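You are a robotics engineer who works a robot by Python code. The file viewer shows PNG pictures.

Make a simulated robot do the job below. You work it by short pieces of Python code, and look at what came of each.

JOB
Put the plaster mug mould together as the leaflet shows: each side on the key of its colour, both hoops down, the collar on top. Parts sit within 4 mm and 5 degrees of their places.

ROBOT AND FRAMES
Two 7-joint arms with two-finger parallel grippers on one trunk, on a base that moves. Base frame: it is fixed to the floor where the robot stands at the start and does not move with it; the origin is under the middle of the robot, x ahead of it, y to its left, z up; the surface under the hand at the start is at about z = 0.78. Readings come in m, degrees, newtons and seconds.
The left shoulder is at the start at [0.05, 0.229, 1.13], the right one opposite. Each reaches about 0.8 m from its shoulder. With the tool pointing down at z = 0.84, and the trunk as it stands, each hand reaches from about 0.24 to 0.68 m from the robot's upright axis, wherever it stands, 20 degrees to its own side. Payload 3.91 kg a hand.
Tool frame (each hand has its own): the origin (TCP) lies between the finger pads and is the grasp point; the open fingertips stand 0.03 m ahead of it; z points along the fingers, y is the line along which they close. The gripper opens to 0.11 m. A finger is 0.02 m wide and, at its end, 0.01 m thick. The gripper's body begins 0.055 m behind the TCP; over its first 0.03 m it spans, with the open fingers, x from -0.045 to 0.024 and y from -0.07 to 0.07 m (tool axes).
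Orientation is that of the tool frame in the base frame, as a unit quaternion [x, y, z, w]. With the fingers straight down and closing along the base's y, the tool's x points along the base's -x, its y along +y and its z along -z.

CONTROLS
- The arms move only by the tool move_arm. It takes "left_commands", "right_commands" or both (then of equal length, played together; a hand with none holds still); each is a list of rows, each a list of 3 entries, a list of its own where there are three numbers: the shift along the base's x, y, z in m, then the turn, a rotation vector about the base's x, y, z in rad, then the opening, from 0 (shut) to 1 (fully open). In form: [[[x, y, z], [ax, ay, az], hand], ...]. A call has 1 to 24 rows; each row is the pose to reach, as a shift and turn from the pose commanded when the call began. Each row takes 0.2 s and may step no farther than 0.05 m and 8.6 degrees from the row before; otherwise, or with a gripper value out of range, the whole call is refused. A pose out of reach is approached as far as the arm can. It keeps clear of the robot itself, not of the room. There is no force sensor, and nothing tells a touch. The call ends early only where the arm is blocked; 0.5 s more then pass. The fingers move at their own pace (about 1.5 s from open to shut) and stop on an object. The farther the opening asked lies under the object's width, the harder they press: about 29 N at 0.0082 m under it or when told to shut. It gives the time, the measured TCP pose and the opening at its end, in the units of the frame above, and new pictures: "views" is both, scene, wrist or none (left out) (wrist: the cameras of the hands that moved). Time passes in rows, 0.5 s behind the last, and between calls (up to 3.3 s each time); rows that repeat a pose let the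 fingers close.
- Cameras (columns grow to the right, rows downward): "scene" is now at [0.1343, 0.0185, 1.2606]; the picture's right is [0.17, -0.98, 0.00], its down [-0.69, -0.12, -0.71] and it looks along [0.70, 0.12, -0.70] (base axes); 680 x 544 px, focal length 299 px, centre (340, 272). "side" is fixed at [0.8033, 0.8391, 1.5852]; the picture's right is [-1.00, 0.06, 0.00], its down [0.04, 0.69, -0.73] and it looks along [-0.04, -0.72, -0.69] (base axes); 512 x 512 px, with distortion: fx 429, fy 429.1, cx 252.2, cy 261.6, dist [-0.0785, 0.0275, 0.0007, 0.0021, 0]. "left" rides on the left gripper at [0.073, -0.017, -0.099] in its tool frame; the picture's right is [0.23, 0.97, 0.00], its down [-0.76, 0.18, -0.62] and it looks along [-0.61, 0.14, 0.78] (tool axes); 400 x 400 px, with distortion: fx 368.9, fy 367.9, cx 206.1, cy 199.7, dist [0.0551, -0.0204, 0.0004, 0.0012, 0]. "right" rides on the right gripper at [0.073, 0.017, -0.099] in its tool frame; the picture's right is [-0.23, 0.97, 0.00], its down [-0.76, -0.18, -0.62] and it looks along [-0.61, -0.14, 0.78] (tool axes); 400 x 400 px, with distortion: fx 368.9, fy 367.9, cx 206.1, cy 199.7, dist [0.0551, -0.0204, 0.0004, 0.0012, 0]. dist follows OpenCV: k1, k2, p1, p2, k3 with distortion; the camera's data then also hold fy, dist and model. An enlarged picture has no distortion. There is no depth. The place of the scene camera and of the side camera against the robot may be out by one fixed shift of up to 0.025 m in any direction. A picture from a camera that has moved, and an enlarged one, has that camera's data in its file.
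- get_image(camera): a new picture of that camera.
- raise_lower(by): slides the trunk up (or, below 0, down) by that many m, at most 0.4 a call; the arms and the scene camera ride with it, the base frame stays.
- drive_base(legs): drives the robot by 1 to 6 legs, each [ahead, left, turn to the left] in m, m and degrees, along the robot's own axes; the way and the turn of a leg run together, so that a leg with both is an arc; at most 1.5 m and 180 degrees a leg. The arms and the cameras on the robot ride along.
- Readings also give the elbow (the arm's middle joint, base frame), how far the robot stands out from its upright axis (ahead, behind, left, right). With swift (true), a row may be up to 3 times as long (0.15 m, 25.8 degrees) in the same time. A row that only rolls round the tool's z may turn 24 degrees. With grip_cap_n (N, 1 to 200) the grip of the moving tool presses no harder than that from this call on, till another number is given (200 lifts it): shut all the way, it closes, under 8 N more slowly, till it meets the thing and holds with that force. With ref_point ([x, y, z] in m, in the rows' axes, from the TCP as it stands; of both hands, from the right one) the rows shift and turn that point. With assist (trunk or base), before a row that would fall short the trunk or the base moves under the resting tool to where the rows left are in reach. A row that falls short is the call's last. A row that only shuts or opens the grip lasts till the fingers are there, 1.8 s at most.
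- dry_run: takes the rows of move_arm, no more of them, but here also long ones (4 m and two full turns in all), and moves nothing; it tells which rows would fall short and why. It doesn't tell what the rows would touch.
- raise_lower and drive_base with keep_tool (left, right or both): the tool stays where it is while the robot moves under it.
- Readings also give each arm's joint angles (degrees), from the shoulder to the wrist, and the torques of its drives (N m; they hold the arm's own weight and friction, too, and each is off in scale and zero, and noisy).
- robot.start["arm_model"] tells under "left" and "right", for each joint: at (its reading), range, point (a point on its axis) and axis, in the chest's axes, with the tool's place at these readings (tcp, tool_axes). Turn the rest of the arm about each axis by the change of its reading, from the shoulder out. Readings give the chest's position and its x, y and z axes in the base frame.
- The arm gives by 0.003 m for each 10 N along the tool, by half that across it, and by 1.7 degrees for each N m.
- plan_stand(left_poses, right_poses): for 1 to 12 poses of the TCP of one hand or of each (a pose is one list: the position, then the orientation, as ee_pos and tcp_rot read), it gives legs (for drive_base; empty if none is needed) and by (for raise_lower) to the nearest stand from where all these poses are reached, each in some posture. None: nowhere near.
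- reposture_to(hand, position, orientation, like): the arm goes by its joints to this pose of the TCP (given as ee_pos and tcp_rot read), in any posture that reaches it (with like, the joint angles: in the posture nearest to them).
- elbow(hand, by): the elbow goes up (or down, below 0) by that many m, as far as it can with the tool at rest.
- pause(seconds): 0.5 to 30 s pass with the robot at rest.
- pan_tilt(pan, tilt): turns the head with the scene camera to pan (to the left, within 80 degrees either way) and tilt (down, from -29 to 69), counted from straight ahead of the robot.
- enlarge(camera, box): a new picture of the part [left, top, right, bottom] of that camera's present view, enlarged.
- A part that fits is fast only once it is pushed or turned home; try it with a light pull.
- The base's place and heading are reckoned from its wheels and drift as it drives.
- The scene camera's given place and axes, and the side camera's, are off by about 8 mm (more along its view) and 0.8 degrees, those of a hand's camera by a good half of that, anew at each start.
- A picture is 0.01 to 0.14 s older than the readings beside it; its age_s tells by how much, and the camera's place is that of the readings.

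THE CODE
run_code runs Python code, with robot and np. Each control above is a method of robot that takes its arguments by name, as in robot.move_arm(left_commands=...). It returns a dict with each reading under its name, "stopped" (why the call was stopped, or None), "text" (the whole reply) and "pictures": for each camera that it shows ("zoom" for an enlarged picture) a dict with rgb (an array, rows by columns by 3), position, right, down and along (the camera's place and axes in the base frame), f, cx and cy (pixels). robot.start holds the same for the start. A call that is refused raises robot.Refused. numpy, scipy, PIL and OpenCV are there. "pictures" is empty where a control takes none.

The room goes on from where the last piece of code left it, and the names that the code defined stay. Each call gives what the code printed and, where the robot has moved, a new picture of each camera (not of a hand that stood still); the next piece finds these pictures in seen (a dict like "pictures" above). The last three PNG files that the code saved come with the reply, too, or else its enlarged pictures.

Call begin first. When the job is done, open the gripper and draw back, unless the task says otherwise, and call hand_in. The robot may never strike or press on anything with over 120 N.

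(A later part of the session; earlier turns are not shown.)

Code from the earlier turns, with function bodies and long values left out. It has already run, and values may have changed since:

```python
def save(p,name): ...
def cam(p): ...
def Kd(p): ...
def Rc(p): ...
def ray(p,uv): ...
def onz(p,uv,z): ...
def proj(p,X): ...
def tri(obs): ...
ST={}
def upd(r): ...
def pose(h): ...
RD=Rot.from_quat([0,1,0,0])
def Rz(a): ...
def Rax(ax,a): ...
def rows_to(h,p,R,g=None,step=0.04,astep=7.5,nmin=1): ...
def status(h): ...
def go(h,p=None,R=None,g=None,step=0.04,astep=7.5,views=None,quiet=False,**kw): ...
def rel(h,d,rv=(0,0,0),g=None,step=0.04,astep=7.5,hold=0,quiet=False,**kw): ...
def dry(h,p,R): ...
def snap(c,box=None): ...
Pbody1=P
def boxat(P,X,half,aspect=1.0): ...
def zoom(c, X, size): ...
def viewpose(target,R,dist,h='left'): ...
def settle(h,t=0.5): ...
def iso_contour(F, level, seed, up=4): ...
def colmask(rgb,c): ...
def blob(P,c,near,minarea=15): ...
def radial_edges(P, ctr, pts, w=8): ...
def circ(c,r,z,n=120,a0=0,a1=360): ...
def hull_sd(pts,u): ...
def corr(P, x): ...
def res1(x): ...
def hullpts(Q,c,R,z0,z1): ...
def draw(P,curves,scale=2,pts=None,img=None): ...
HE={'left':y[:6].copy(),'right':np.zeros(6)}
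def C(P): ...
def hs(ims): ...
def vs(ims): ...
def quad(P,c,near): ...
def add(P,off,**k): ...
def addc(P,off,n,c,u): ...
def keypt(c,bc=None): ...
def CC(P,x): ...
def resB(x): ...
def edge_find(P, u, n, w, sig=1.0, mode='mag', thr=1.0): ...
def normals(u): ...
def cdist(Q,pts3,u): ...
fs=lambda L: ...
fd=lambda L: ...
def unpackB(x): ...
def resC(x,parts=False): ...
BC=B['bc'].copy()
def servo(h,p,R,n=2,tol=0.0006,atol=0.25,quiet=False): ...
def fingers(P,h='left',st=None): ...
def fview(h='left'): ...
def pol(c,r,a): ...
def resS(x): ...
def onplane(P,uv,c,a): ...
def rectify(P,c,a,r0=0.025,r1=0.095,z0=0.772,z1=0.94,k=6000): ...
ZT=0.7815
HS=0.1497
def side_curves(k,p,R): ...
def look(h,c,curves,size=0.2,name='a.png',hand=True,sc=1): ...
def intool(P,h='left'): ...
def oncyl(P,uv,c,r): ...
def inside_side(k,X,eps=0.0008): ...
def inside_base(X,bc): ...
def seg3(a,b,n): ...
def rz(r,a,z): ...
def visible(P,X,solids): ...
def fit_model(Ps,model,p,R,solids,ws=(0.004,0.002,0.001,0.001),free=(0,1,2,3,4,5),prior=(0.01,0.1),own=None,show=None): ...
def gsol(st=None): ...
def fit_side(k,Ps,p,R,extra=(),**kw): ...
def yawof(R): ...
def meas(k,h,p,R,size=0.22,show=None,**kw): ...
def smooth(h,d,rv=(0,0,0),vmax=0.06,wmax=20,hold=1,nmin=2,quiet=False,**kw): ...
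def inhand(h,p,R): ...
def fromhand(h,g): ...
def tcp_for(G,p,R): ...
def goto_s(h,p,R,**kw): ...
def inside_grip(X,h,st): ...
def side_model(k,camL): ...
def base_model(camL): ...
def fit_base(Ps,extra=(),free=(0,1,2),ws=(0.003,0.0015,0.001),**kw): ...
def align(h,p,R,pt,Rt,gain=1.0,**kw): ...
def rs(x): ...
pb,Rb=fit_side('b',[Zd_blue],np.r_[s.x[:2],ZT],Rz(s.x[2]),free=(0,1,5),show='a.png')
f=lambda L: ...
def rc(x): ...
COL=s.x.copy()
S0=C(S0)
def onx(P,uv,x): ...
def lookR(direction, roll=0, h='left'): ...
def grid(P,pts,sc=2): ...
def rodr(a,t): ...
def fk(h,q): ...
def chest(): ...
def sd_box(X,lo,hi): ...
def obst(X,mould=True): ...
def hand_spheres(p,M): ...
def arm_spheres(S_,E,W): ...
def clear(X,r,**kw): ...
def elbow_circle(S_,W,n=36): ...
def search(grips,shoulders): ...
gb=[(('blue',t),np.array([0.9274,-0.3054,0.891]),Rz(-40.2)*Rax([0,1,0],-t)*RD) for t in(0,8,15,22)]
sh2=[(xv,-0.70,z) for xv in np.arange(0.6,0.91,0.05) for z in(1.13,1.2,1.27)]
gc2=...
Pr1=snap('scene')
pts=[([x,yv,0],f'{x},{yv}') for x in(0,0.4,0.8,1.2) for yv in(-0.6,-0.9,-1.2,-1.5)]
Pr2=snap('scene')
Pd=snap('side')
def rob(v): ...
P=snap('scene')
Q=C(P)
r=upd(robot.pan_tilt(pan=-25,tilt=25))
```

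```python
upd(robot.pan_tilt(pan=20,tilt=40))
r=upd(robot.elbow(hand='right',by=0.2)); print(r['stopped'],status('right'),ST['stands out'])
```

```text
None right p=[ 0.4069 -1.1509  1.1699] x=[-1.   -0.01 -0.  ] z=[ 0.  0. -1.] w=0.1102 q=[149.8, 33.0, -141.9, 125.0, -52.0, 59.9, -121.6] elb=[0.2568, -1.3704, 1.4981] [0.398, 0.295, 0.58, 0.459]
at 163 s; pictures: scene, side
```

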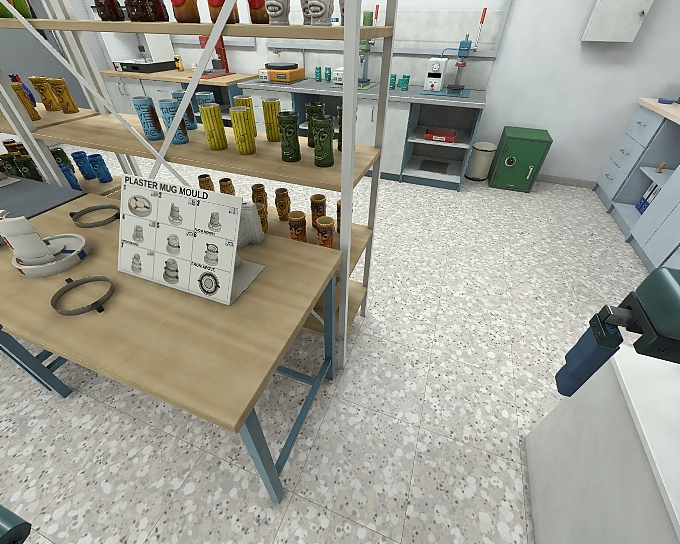

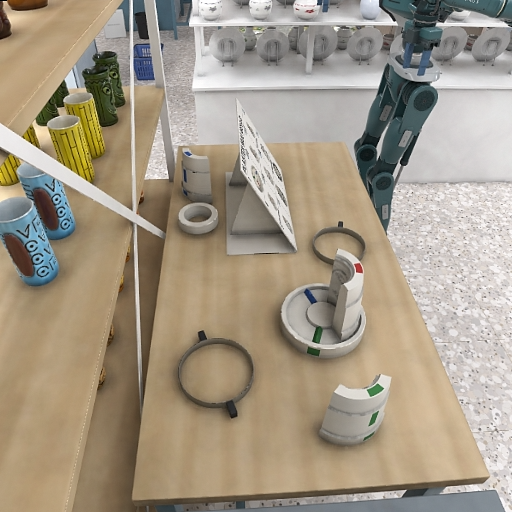

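```python
print('foot',onz(C(Pbody1),[(93,66),(152,41),(160,62)],0.02))
print('knee',onz(C(Pbody1),[(180,80),(150,75),(193,125)],0.45))
r=upd(robot.drive_base(legs=[[0.5,0.0,0]])); print(r['stopped'],ST['robot x, y, heading'],ST['stands out']); print(status('left')); print(status('right'))
```

```text
foot [[-0.1122  0.1627  0.02  ]
 [ 0.0836  0.1799  0.02  ]
 [ 0.0846  0.1185  0.02  ]]
knee [[0.1999 0.1941 0.45  ]
 [0.1489 0.2188 0.45  ]
 [0.1952 0.0982 0.45  ]]
None [0.5658, -0.9845, 0.5] [0.397, 0.295, 0.581, 0.459]
left p=[ 0.7574 -0.4593  1.1486] x=[-0.936 -0.352  0.006] z=[-0.006 -0.001 -1.   ] w=0.0574 q=[88.5, 121.4, -77.0, 121.4, 97.0, -99.9, 20.8] elb=[0.4642, -0.4753, 1.2857]
right p=[ 0.914  -1.1477  1.17  ] x=[-1.    -0.008 -0.   ] z=[ 0.  0. -1.] w=0.1102 q=[149.7, 33.1, -141.8, 125.0, -52.0, 59.9, -121.5] elb=[0.7629, -1.3691, 1.4999]
at 166 s; pictures: scene, right, left, side
```

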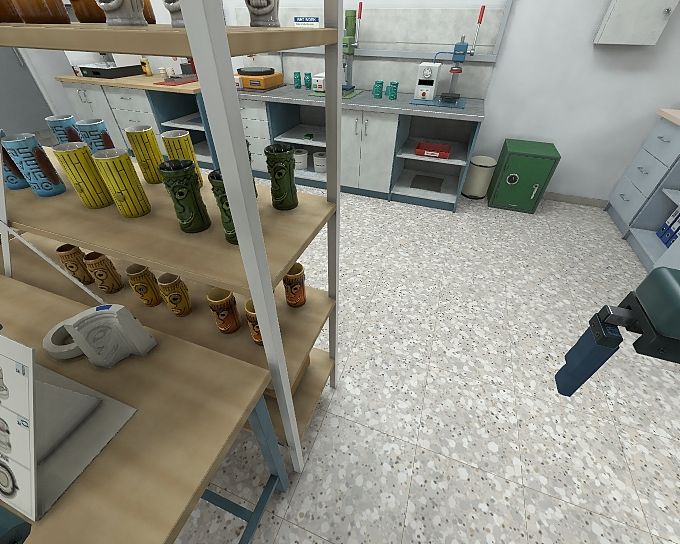

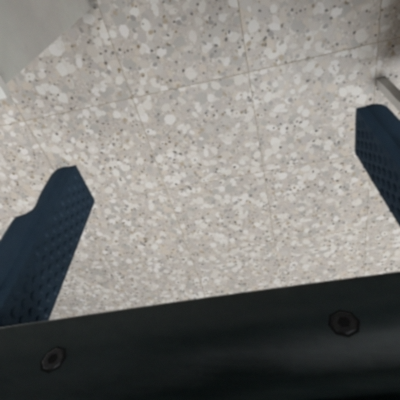

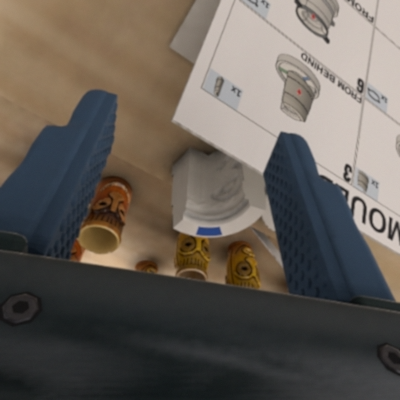

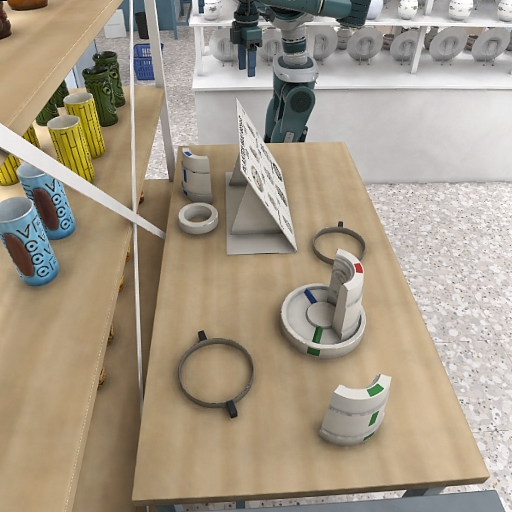

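```python
r=upd(robot.drive_base(legs=[[0,0,29.5],[0.215,-0.095,0]])); print(r['stopped'],ST['robot x, y, heading'],ST['stands out']); print(status('left')); print(status('right'))
upd(robot.pan_tilt(pan=45,tilt=35))
```

```text
None [0.8034, -0.9509, 31.1] [0.398, 0.295, 0.58, 0.459]
left p=[ 0.7026 -0.4025  1.1486] x=[-0.627 -0.779  0.004] z=[-0.003 -0.004 -1.   ] w=0.0574 q=[88.5, 121.4, -77.0, 121.4, 97.0, -99.9, 20.8] elb=[0.4536, -0.5703, 1.2871]
right p=[ 1.188  -0.9144  1.1698] x=[-0.856 -0.517 -0.001] z=[-0.001  0.002 -1.   ] w=0.1102 q=[149.7, 33.1, -141.8, 125.0, -52.1, 59.9, -121.5] elb=[1.1713, -1.1805, 1.5007]
at 171 s; pictures: scene, right, left, side
```

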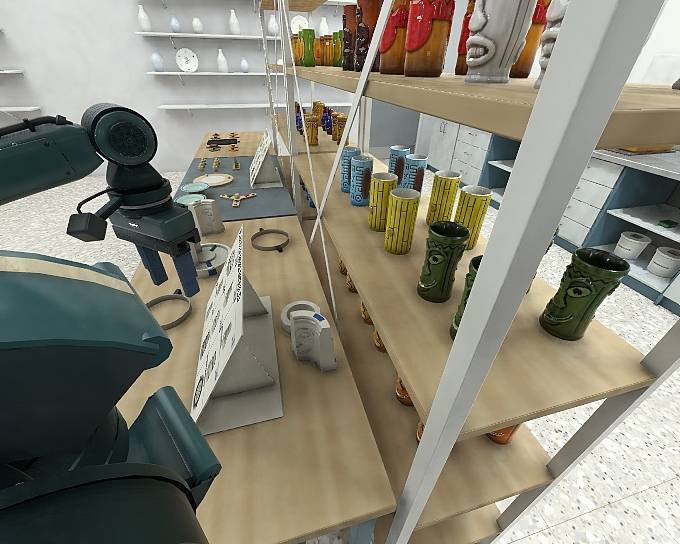

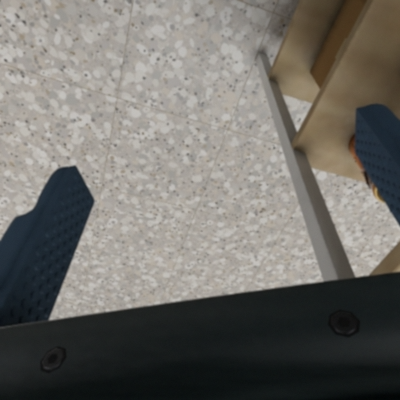

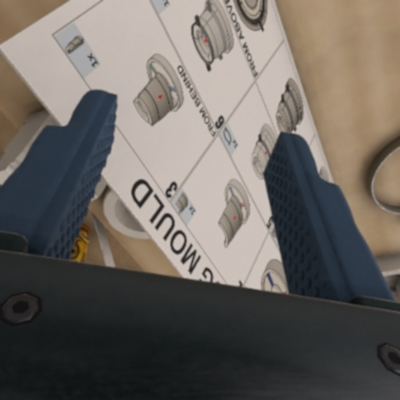

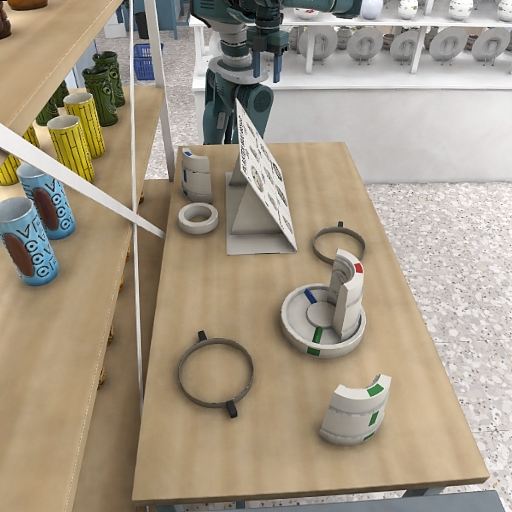

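```python
Zs_b=zoom('scene',[0.915,-0.27,0.85],0.26)
Zs_far=zoom('scene',[0.70,0.15,0.9],0.6)
save(draw(C(Zs_b),side_curves('b',pb,Rb)+[circ(COL[:2],0.058,0.8167),circ(COL[:2],0.041,0.8183)],1.5),'a.png')
save(draw(C(Zs_far),[circ(BC,0.0959,0.8179),np.array([[0.79,-0.448,1.044],[0.79,-0.025,1.044],[0.638,-0.03,ZT]]),np.array([[1.0,0.589,ZT],[1.005,-0.65,ZT]])],1.5),'b.png')
```

```text
at 171 s; pictures: a.png, b.png
```

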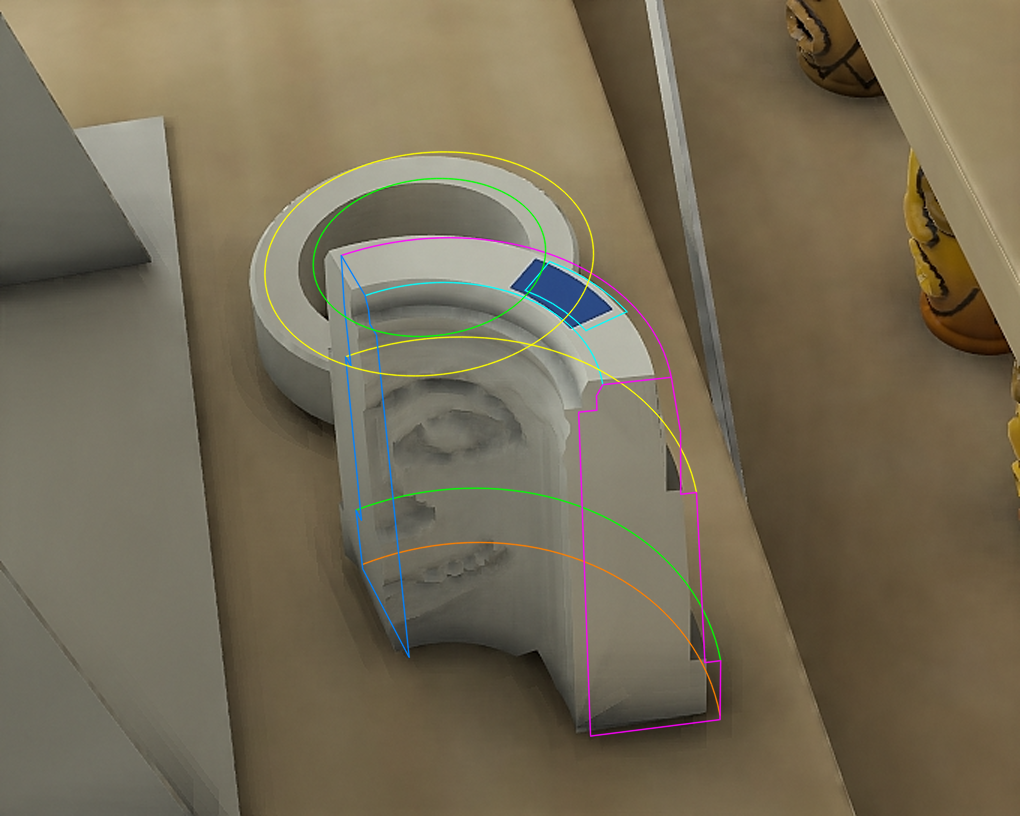

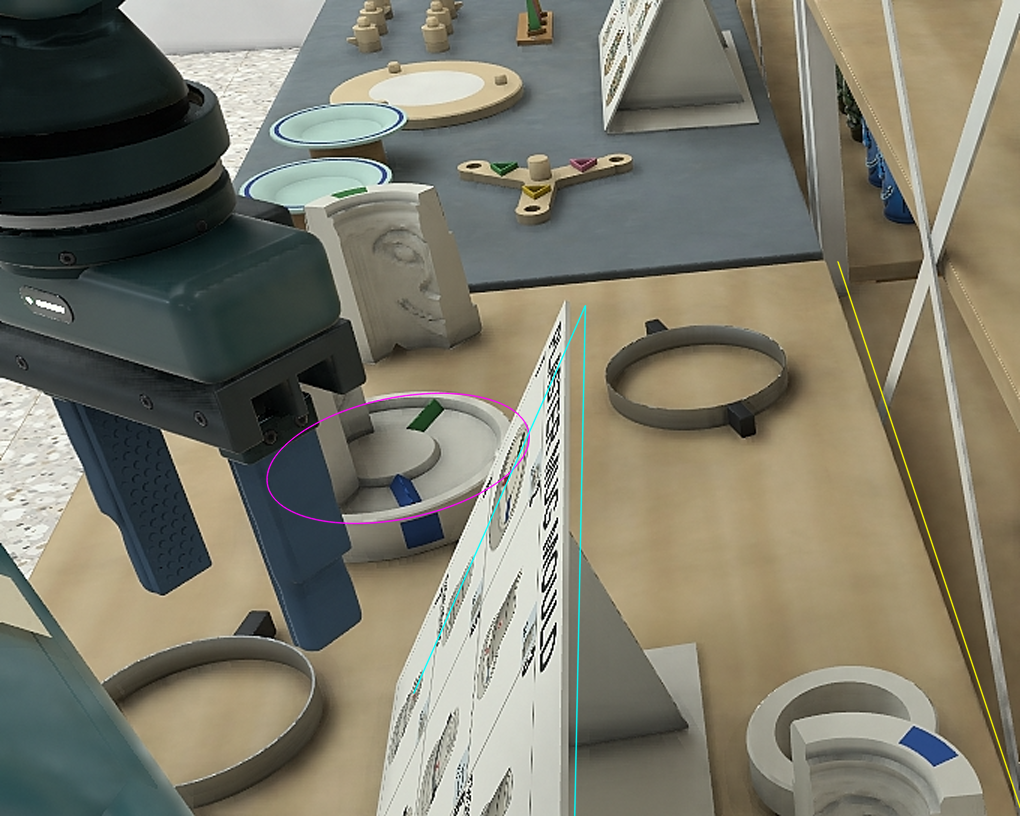

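```python
pb1,Rb1=fit_side('b',[Zs_b],pb+[-0.005,0,0],Rb,free=(0,1,5))
a=yawof(Rb1)+15.1; Rg=Rz(a-90)*RD; pg=np.r_[pol(pb1,0.054,a),ZT+HS-0.040]; print(pg,a)
print(dry('left',np.r_[pg[:2],1.15],Rg),'|',dry('left',pg,Rg),'|',dry('left',np.r_[pg[:2],1.2],Rg))
goto_s('left',np.r_[pg[:2]+[-0.025,0.0],1.14],Rg,vmax=0.15,wmax=35)
def armclear(h='left',**kw):
    cp,cR=chest();t,T,pts,_=fk(h,ST[h+'_joint angles']);pts=cp+pts@cR.T;p,R=pose(h)
    return clear(*hand_spheres(p,R.as_matrix()),**kw),clear(*arm_spheres(pts[1],np.array(ST[h+'_elbow']),p-0.19*R.as_matrix()[:,2]),**kw)
print(armclear())
Ph=snap('left'); save(draw(C(Ph),side_curves('b',pb1,Rb1),2),'a.png')
```

```text
b: p=[ 0.8887 -0.3453  0.7815] yaw=35.58 lean(deg x,y)=[0. 0.] res=0.24 n=218
[ 0.9229 -0.3035  0.8912] 50.682450201480655
every row is in reach | every row is in reach | every row is in reach
left p=[ 0.8982 -0.3014  1.1396] x=[-0.777  0.63  -0.001] z=[-0.001 -0.002 -1.   ] w=0.0574 q=[83.2, 79.8, -72.6, 89.0, 88.6, -100.7, -61.4] elb=[0.6331, -0.4325, 1.2726]
((np.float64(0.05838936492475369), 'shelf'), (np.float64(0.06667294290539487), 'shelf'))
at 175 s; pictures: scene, left, side, a.png
```

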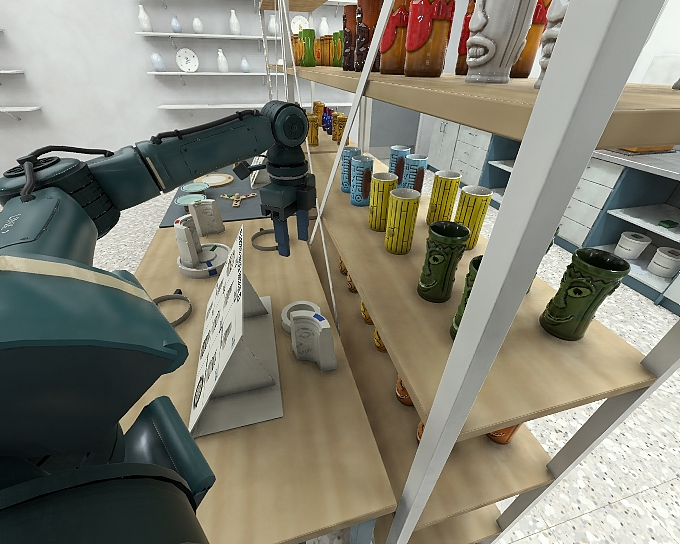

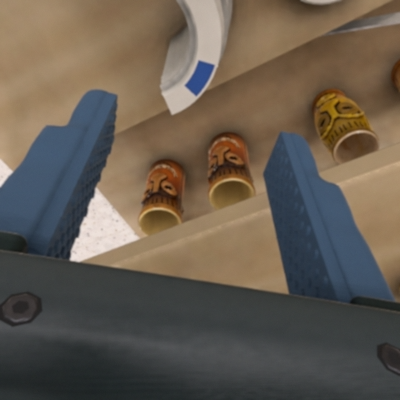

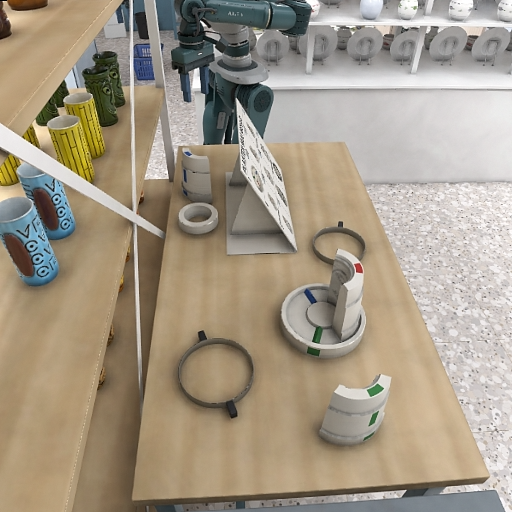

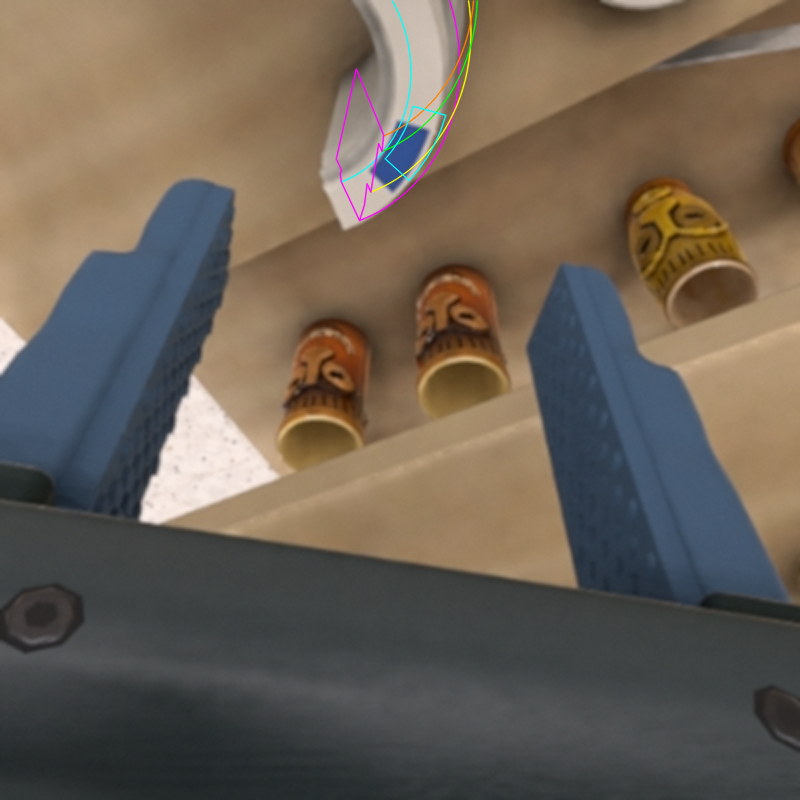

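```python
upd(robot.elbow(hand='left',by=0.1)); print(status('left'),armclear())
goto_s('left',[0.905,-0.305,1.02],Rg,vmax=0.1); print(armclear())
Ph1=snap('left')
pb2,Rb2=fit_side('b',[Ph,Ph1],pb1+[0.0,-0.008,0],Rb1,free=(0,1,5),show='a.png')
print(fit_side('b',[Ph1],pb2,Rb2,free=(0,1,5))[0])
```

```text
left p=[ 0.8981 -0.3017  1.1395] x=[-0.777  0.63  -0.002] z=[ 0.002 -0.001 -1.   ] w=0.0574 q=[144.1, 74.4, -146.2, 89.0, 102.6, -87.0, -62.6] elb=[0.6281, -0.4404, 1.3419] ((np.float64(0.05869434609944116), 'shelf'), (np.float64(0.06725834665604173), 'shelf'))
left p=[ 0.9054 -0.3062  1.0201] x=[-0.771  0.636  0.001] z=[-0.003 -0.001 -1.   ] w=0.0574 q=[107.5, 77.1, -123.3, 88.7, 94.4, -73.9, -60.7] elb=[0.644, -0.4302, 1.2925]
((np.float64(0.05072397684567878), 'shelf'), (np.float64(0.05911384728030748), 'shelf'))
b: p=[ 0.8896 -0.3522  0.7815] yaw=33.53 lean(deg x,y)=[0. 0.] res=0.14 n=307
b: p=[ 0.8897 -0.3521  0.7815] yaw=33.59 lean(deg x,y)=[0. 0.] res=0.12 n=167
[ 0.8897 -0.3521  0.7815]
at 180 s; pictures: scene, left, side, a.png
```

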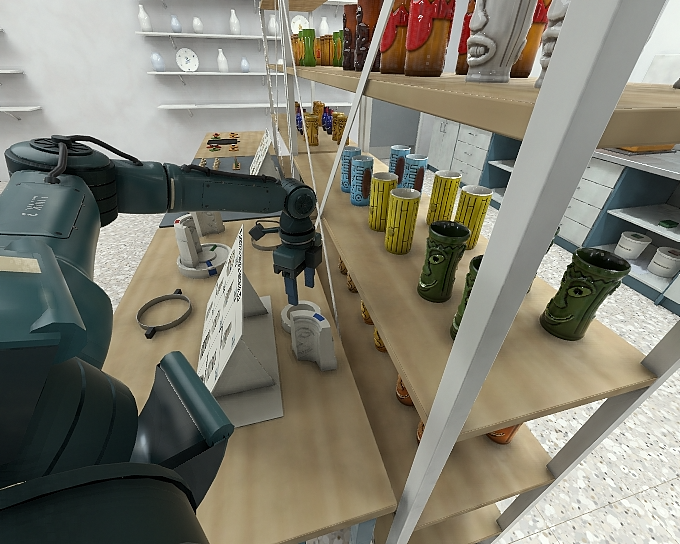

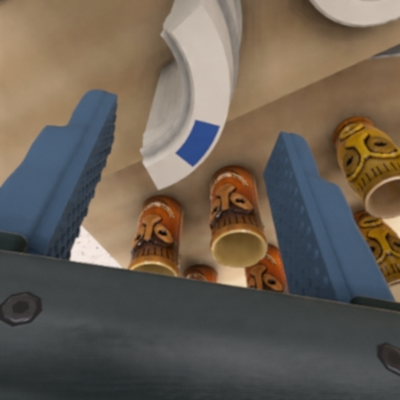

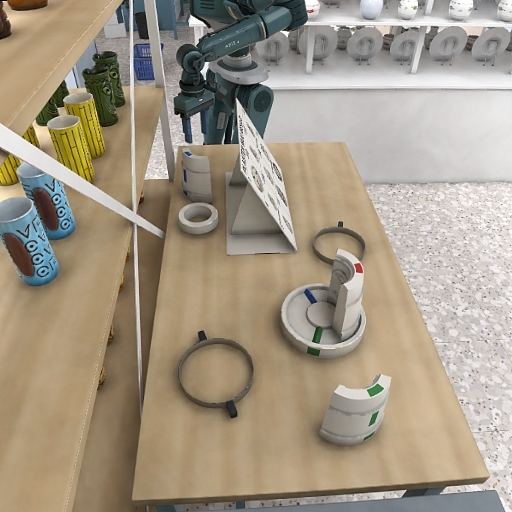

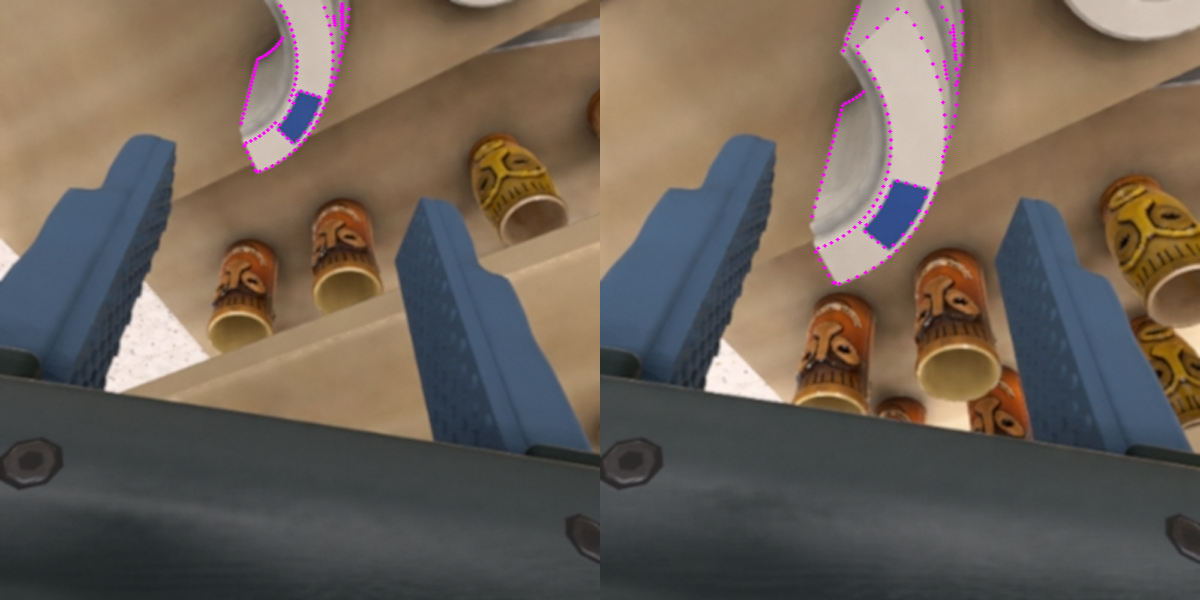

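```python
OFF={'scene':(np.r_[pb2[:2]-pb1[:2],0],0,np.zeros(3)),'side':(np.r_[pb2[:2]-pb[:2],0],0,np.zeros(3))}
def C(P):
    c=P['cam']; Q=corr(P,HE[c]) if c in HE else dict(P)
    off=P.get('off')
    if off is not None:
        d,a,piv=off; Rr=Rz(a)
        Q['position']=piv+Rr.apply(Q['position']-piv)+d
        for k in('right','down','along'): Q[k]=Rr.apply(Q[k])
    return Q
_snap=snap
def snap(c,box=None):
    P=_snap(c,box); P['off']=OFF.get(c); return P
a=yawof(Rb2)+15.1; Rg=Rz(a-90)*RD; pg=np.r_[pol(pb2,0.0545,a),ZT+HS-0.040]; print(pg,a)
goto_s('left',pg+[0,0,0.082],Rg,vmax=0.06); print(armclear())
Ps=look('left',pg+[0,0,0.03],side_curves('b',pb2,Rb2)+fingers(None,'left',ST),size=0.3)
```

```text
[ 0.9256 -0.3113  0.8912] 48.63399356059668
left p=[ 0.9245 -0.3115  0.9744] x=[-0.752  0.659  0.002] z=[-0.002  0.001 -1.   ] w=0.0574 q=[98.8, 71.7, -122.5, 85.2, 95.0, -66.3, -60.5] elb=[0.6754, -0.4225, 1.2818]
((np.float64(0.030669709830290076), 'shelf'), (np.float64(0.04014432035567954), 'shelf'))
at 182 s; pictures: scene, left, side, a.png
```

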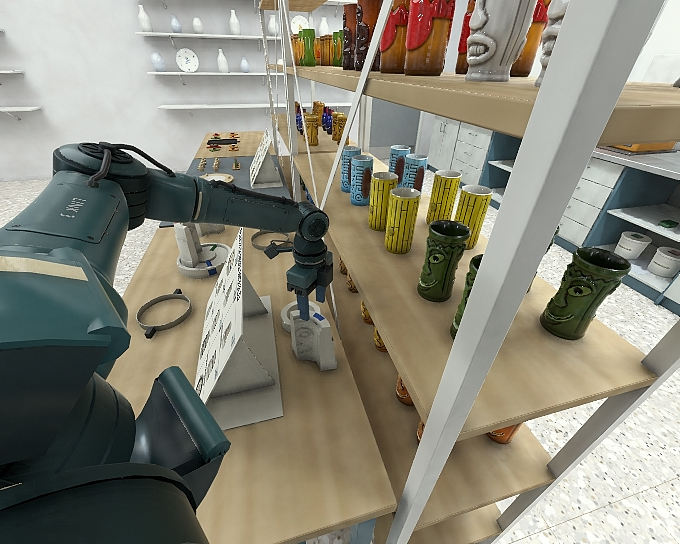

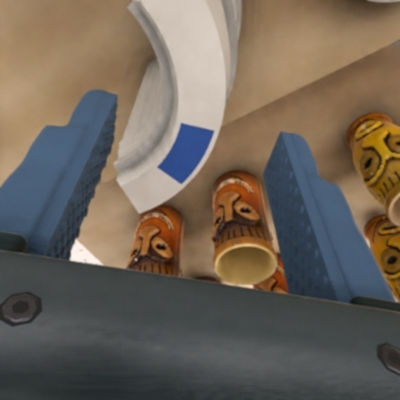

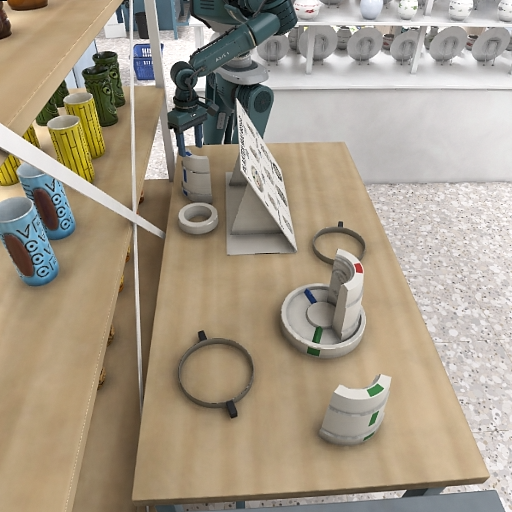

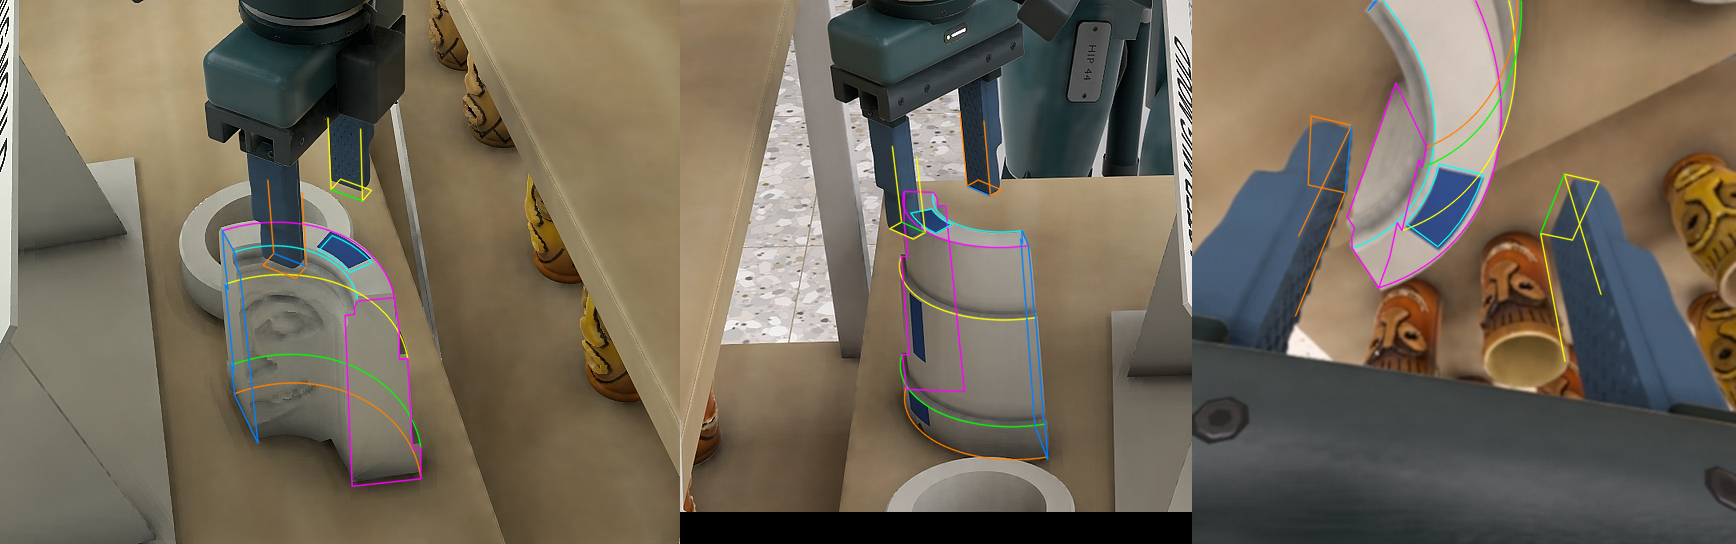

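```python
smooth('left',[0.0005,0,-0.042],vmax=0.05,hold=0); print(armclear())
smooth('left',[0,0,-0.041],vmax=0.05); print(armclear(),ST['left_joint torques'])
rel('left',[0,0,0],g=0.40,quiet=True)
rel('left',[0,0,0],g=0.0,hold=4); print(ST['left_joint torques'])
p1,R1,_=meas('b','left',pb2,Rb2); G=inhand('left',p1,R1); print(G[0])
for dz in (0.008,0.012):
    smooth('left',[0,0,dz],vmax=0.015,hold=3)
    p1,R1,_=meas('b','left',*fromhand('left',G),show='a.png'); G2=inhand('left',p1,R1); print(G2[0],ST['left_joint torques'])
```

```text
left p=[ 0.9255 -0.3119  0.9313] x=[-0.752  0.659  0.002] z=[-0.002  0.001 -1.   ] w=0.0574 q=[92.0, 68.6, -122.7, 81.5, 95.7, -59.7, -61.1] elb=[0.6867, -0.4192, 1.2716]
((np.float64(0.029669709830290075), 'shelf'), (np.float64(0.03914432035567954), 'shelf'))
left p=[ 0.9252 -0.3127  0.8922] x=[-0.752  0.659  0.002] z=[-0.002  0.001 -1.   ] w=0.0574 q=[85.4, 65.4, -122.4, 77.1, 96.9, -54.0, -62.2] elb=[0.706, -0.417, 1.258]
((np.float64(0.029969709830290042), 'shelf'), (np.float64(0.039444320355679505), 'shelf')) [8.64, 1.26, 4.1, -1.06, -0.12, -0.05, 0.11]
left p=[ 0.9259 -0.3107  0.8912] x=[-0.756  0.654  0.001] z=[ 0.005  0.007 -1.   ] w=0.034 q=[85.4, 65.5, -122.4, 77.2, 96.7, -53.7, -61.9] elb=[0.7055, -0.4185, 1.2559]
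[7.46, 0.88, 3.84, 0.13, 0.45, -0.46, -0.09]
b: p=[ 0.8886 -0.3527  0.782 ] yaw=33.90 lean(deg x,y)=[0.1563 0.6148] res=0.20 n=283
[ 0.0006 -0.0571  0.1087]
left p=[ 0.9268 -0.3101  0.8991] x=[-0.752  0.659  0.003] z=[-0.001  0.003 -1.   ] w=0.0338 q=[86.3, 65.9, -121.9, 77.8, 96.5, -55.3, -62.0] elb=[0.7005, -0.4175, 1.2561]
b: p=[ 0.8873 -0.3506  0.7897] yaw=32.97 lean(deg x,y)=[1.238  0.0425] res=0.22 n=259
[ 0.0027 -0.0566  0.1093] [10.01, 1.77, 5.7, -1.81, 0.01, -0.07, 0.03]
left p=[ 0.9246 -0.3104  0.9103] x=[-0.752  0.659  0.001] z=[ 0.001  0.004 -1.   ] w=0.0338 q=[87.9, 67.3, -121.4, 79.4, 95.7, -57.0, -61.5] elb=[0.6947, -0.4184, 1.2614]
b: p=[ 0.8861 -0.3516  0.8015] yaw=33.14 lean(deg x,y)=[1.2411 0.2429] res=0.24 n=273
[ 0.0017 -0.0568  0.1086] [9.88, 0.55, 6.08, -1.67, 0.05, -0.07, 0.0]
at 191 s; pictures: scene, left, side, a.png
```

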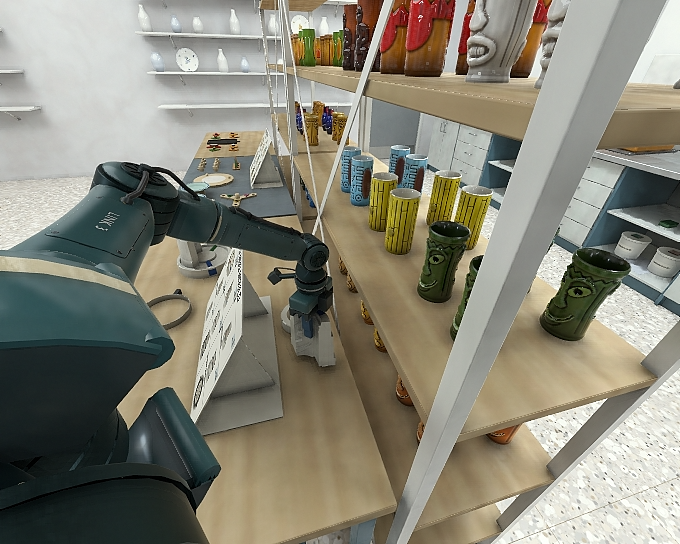

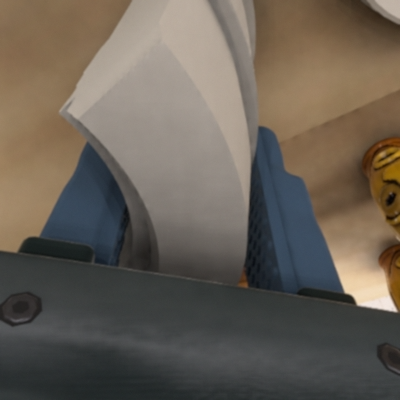

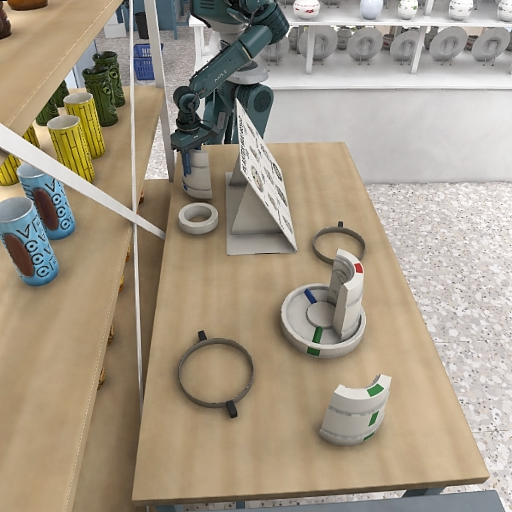

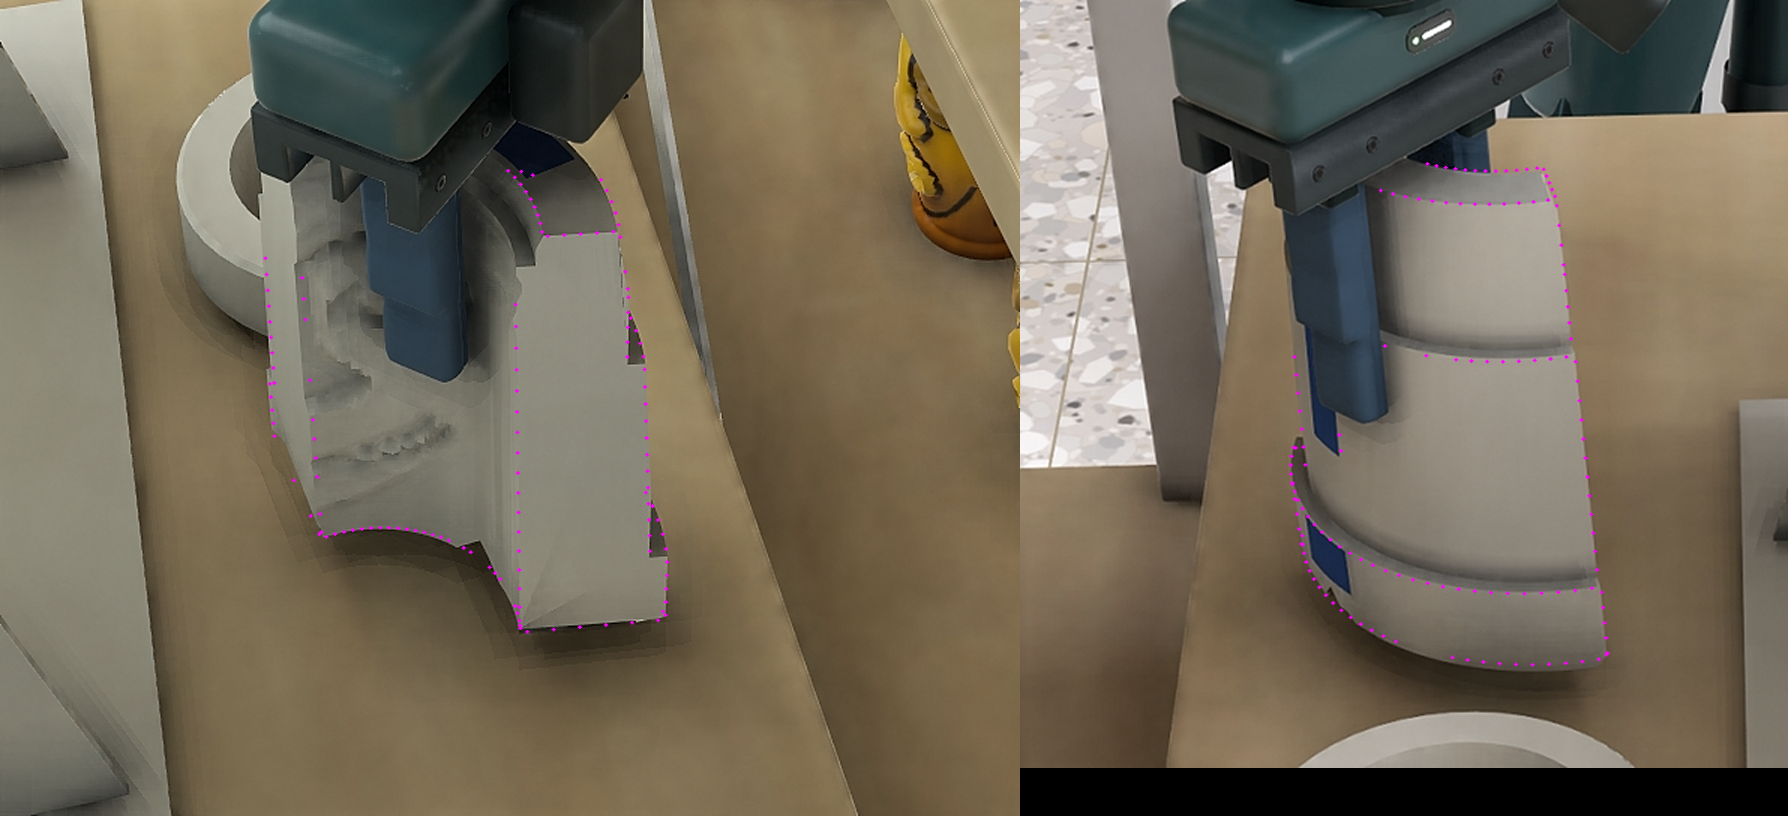

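```python
G=G2
p0,R0=pose('left')
path=[[0.915,-0.305,1.19],[0.52,-0.27,1.19],[0.52,-0.27,0.90]]
rows=[[(np.array(p)-p0).tolist(),[0,0,0],0.0] for p in path]
print(robot.dry_run(left_commands=rows)['text'])
smooth('left',[-0.01,0.005,0.10],vmax=0.06); print(armclear())
p1,R1,_=meas('b','left',*fromhand('left',G)); print(inhand('left',p1,R1)[0])
p0,_=pose('left'); smooth('left',[0,0,1.19-p0[2]],vmax=0.07); print(armclear(),ST['chest position'])
print(fromhand('left',G)[0])
```

```text
every row is in reach
left p=[ 0.9164 -0.3054  1.0092] x=[-0.752  0.659  0.001] z=[ 0.001  0.004 -1.   ] w=0.0338 q=[100.3, 75.3, -117.3, 87.2, 93.4, -72.8, -61.5] elb=[0.6511, -0.4283, 1.2891]
((np.float64(0.03905323818704712), 'shelf'), (np.float64(0.04886751892992418), 'shelf'))
b: p=[ 0.8771 -0.3465  0.9016] yaw=33.24 lean(deg x,y)=[1.209  0.2051] res=0.23 n=275
[ 0.0024 -0.0572  0.1074]
left p=[ 0.9146 -0.3055  1.1914] x=[-0.752  0.659  0.003] z=[-0.001  0.003 -1.   ] w=0.0338 q=[119.3, 75.0, -107.7, 85.8, 96.4, -101.2, -62.1] elb=[0.6497, -0.4303, 1.3226]
((np.float64(0.040636529526940884), 'shelf'), (np.float64(0.05017808044383902), 'shelf')) [0.8005, -0.9503, 1.2788]
[ 0.8758 -0.3468  1.0828]
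at 199 s; pictures: scene, left, side, 363_zoom.png, 365_zoom.png
```

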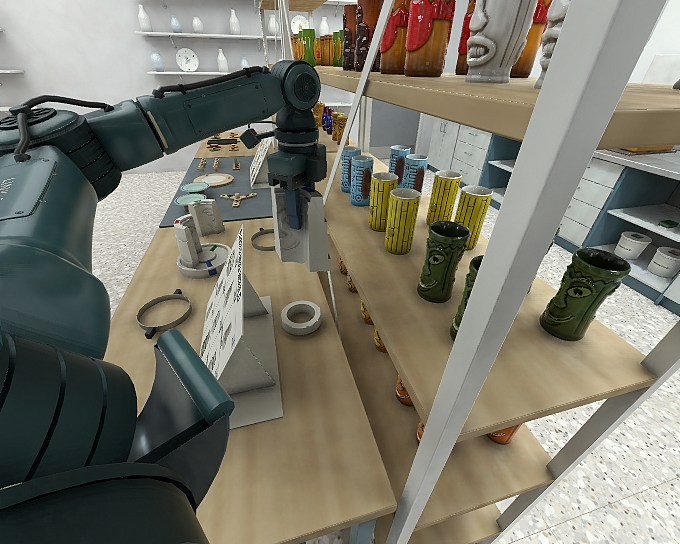

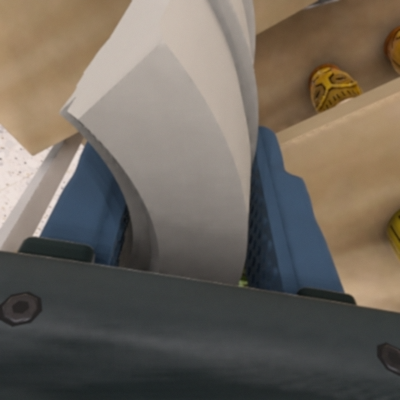

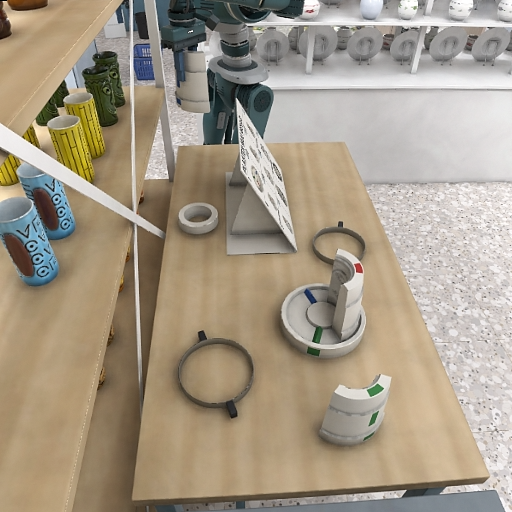

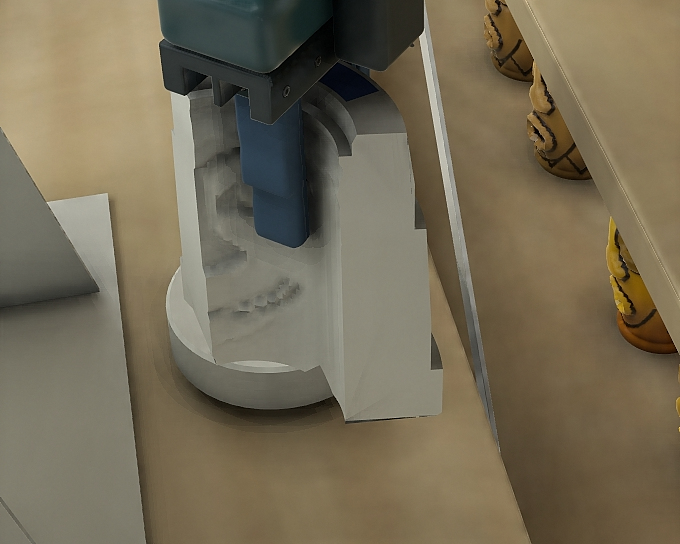

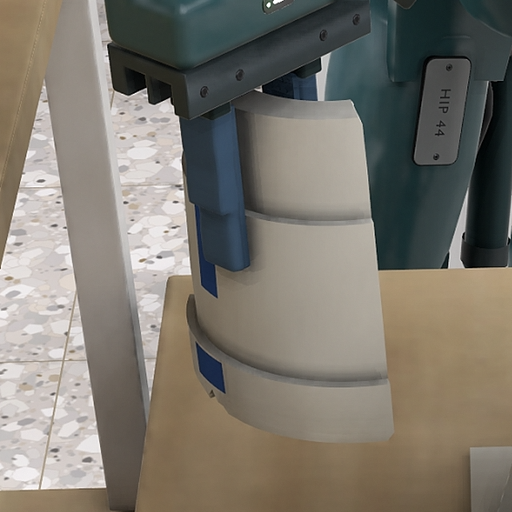

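```python
p0,R0=pose('left')
smooth('left',[0.52-p0[0],-0.27-p0[1],0],vmax=0.14,hold=0); print(armclear())
p0,R0=pose('left')
smooth('left',[0,0,0.797+0.1087-p0[2]],vmax=0.1,hold=2); print(armclear())
pp,RR=fromhand('left',G); print(pp)
Pd=zoom('side',pp+RR.apply([0.04,0,0.075]),0.26)
p1,R1=fit_side('b',[Pd],pp,RR,prior=(0.003,0.01),show='a.png')
```

```text
left p=[ 0.5225 -0.2713  1.1911] x=[-0.752  0.659  0.001] z=[ 0.001  0.004 -1.   ] w=0.0338 q=[78.6, 119.9, -68.4, 74.8, 92.3, -102.6, -116.1] elb=[0.4649, -0.5597, 1.3148]
((np.float64(0.2924942045108928), 'board'), (np.float64(0.29320815296893493), 'board'))
left p=[ 0.5197 -0.2708  0.9067] x=[-0.752  0.659  0.003] z=[-0.001  0.003 -1.   ] w=0.0338 q=[96.1, 111.3, -130.4, 66.8, 102.8, -57.3, -119.7] elb=[0.4893, -0.5283, 1.2555]
((np.float64(0.14350336512771208), 'board'), (np.float64(0.20698866251407488), 'board'))
[ 0.4809 -0.3121  0.7981]
b: p=[ 0.4812 -0.3093  0.8   ] yaw=33.39 lean(deg x,y)=[1.4205 0.8567] res=0.22 n=163
at 211 s; pictures: scene, left, side, a.png
```

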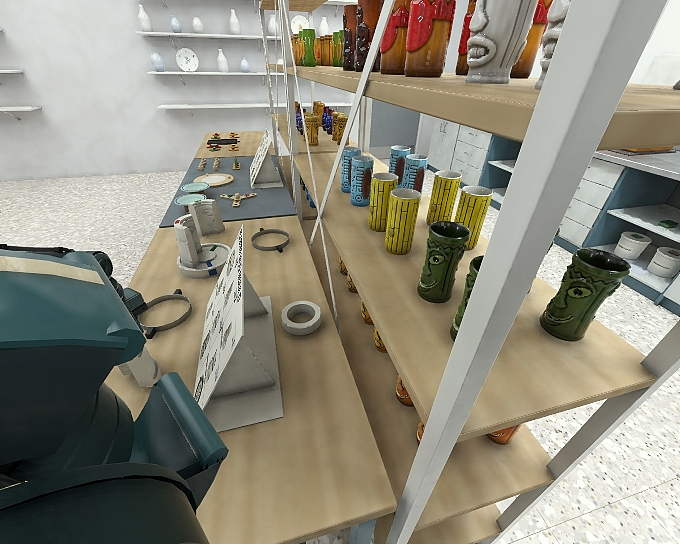

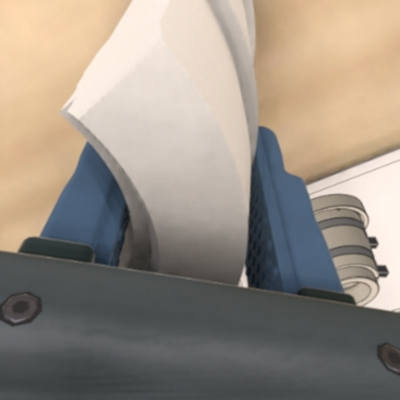

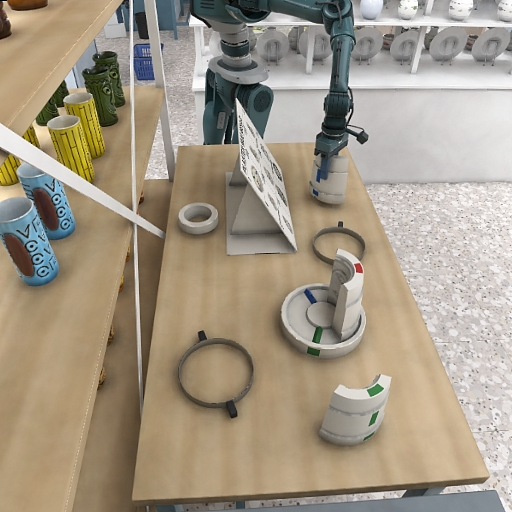

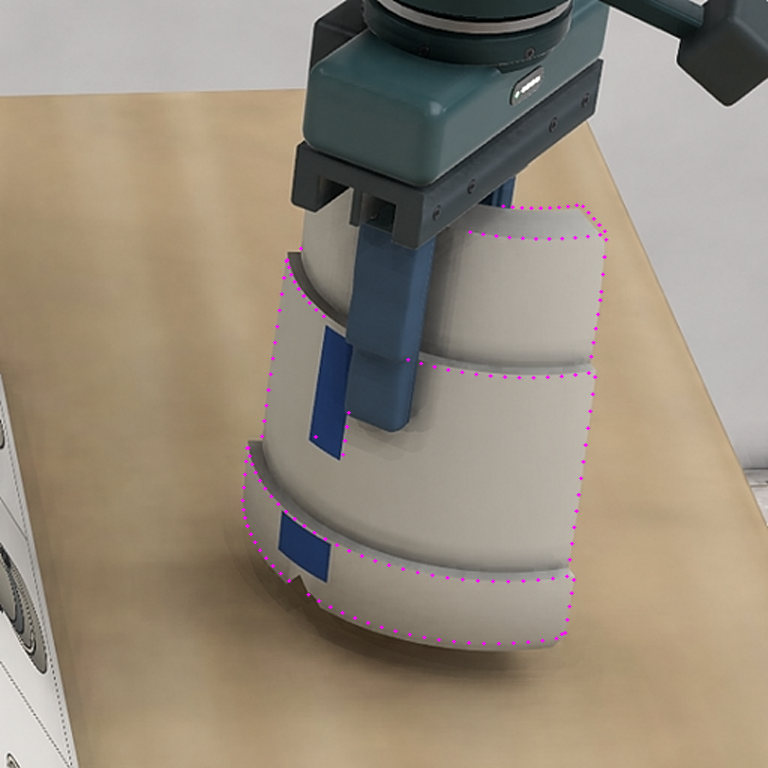

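```python
print(ST['left_joint torques'])
lean=np.radians([1.1,0.4]); rv=np.array([lean[1],-lean[0],0])
smooth('left',[0,0,-0.011],rv,vmax=0.02); print(ST['left_joint torques'])
smooth('left',[0,0,-0.0085],vmax=0.01,hold=2); print(ST['left_joint torques'])
Pd=zoom('side',pp+RR.apply([0.04,0,0.06]),0.26); save(Pd,'a.png')
fit_side('b',[Pd],*fromhand('left',G),prior=(0.003,0.01))
```

```text
[-0.68, -3.73, 4.96, -2.76, 0.14, -0.11, 0.0]
left p=[ 0.5215 -0.2727  0.8952] x=[-0.755  0.656 -0.009] z=[ 0.017  0.006 -1.   ] w=0.0338 q=[98.4, 110.7, -134.4, 65.3, 105.1, -55.2, -121.4] elb=[0.4918, -0.5222, 1.2523]
[-0.46, -4.37, 5.29, -2.6, 0.01, -0.03, 0.01]
left p=[ 0.5202 -0.2699  0.8922] x=[-0.752  0.659 -0.005] z=[ 0.014  0.008 -1.   ] w=0.0338 q=[99.7, 109.8, -136.7, 64.2, 106.0, -54.5, -121.9] elb=[0.4935, -0.5206, 1.2505]
[-1.11, -4.2, 3.52, -0.64, 0.51, 0.08, 0.15]
b: p=[ 0.4847 -0.3034  0.7881] yaw=33.07 lean(deg x,y)=[0.4754 1.4119] res=0.21 n=165
at 215 s; pictures: scene, left, side, a.png
```

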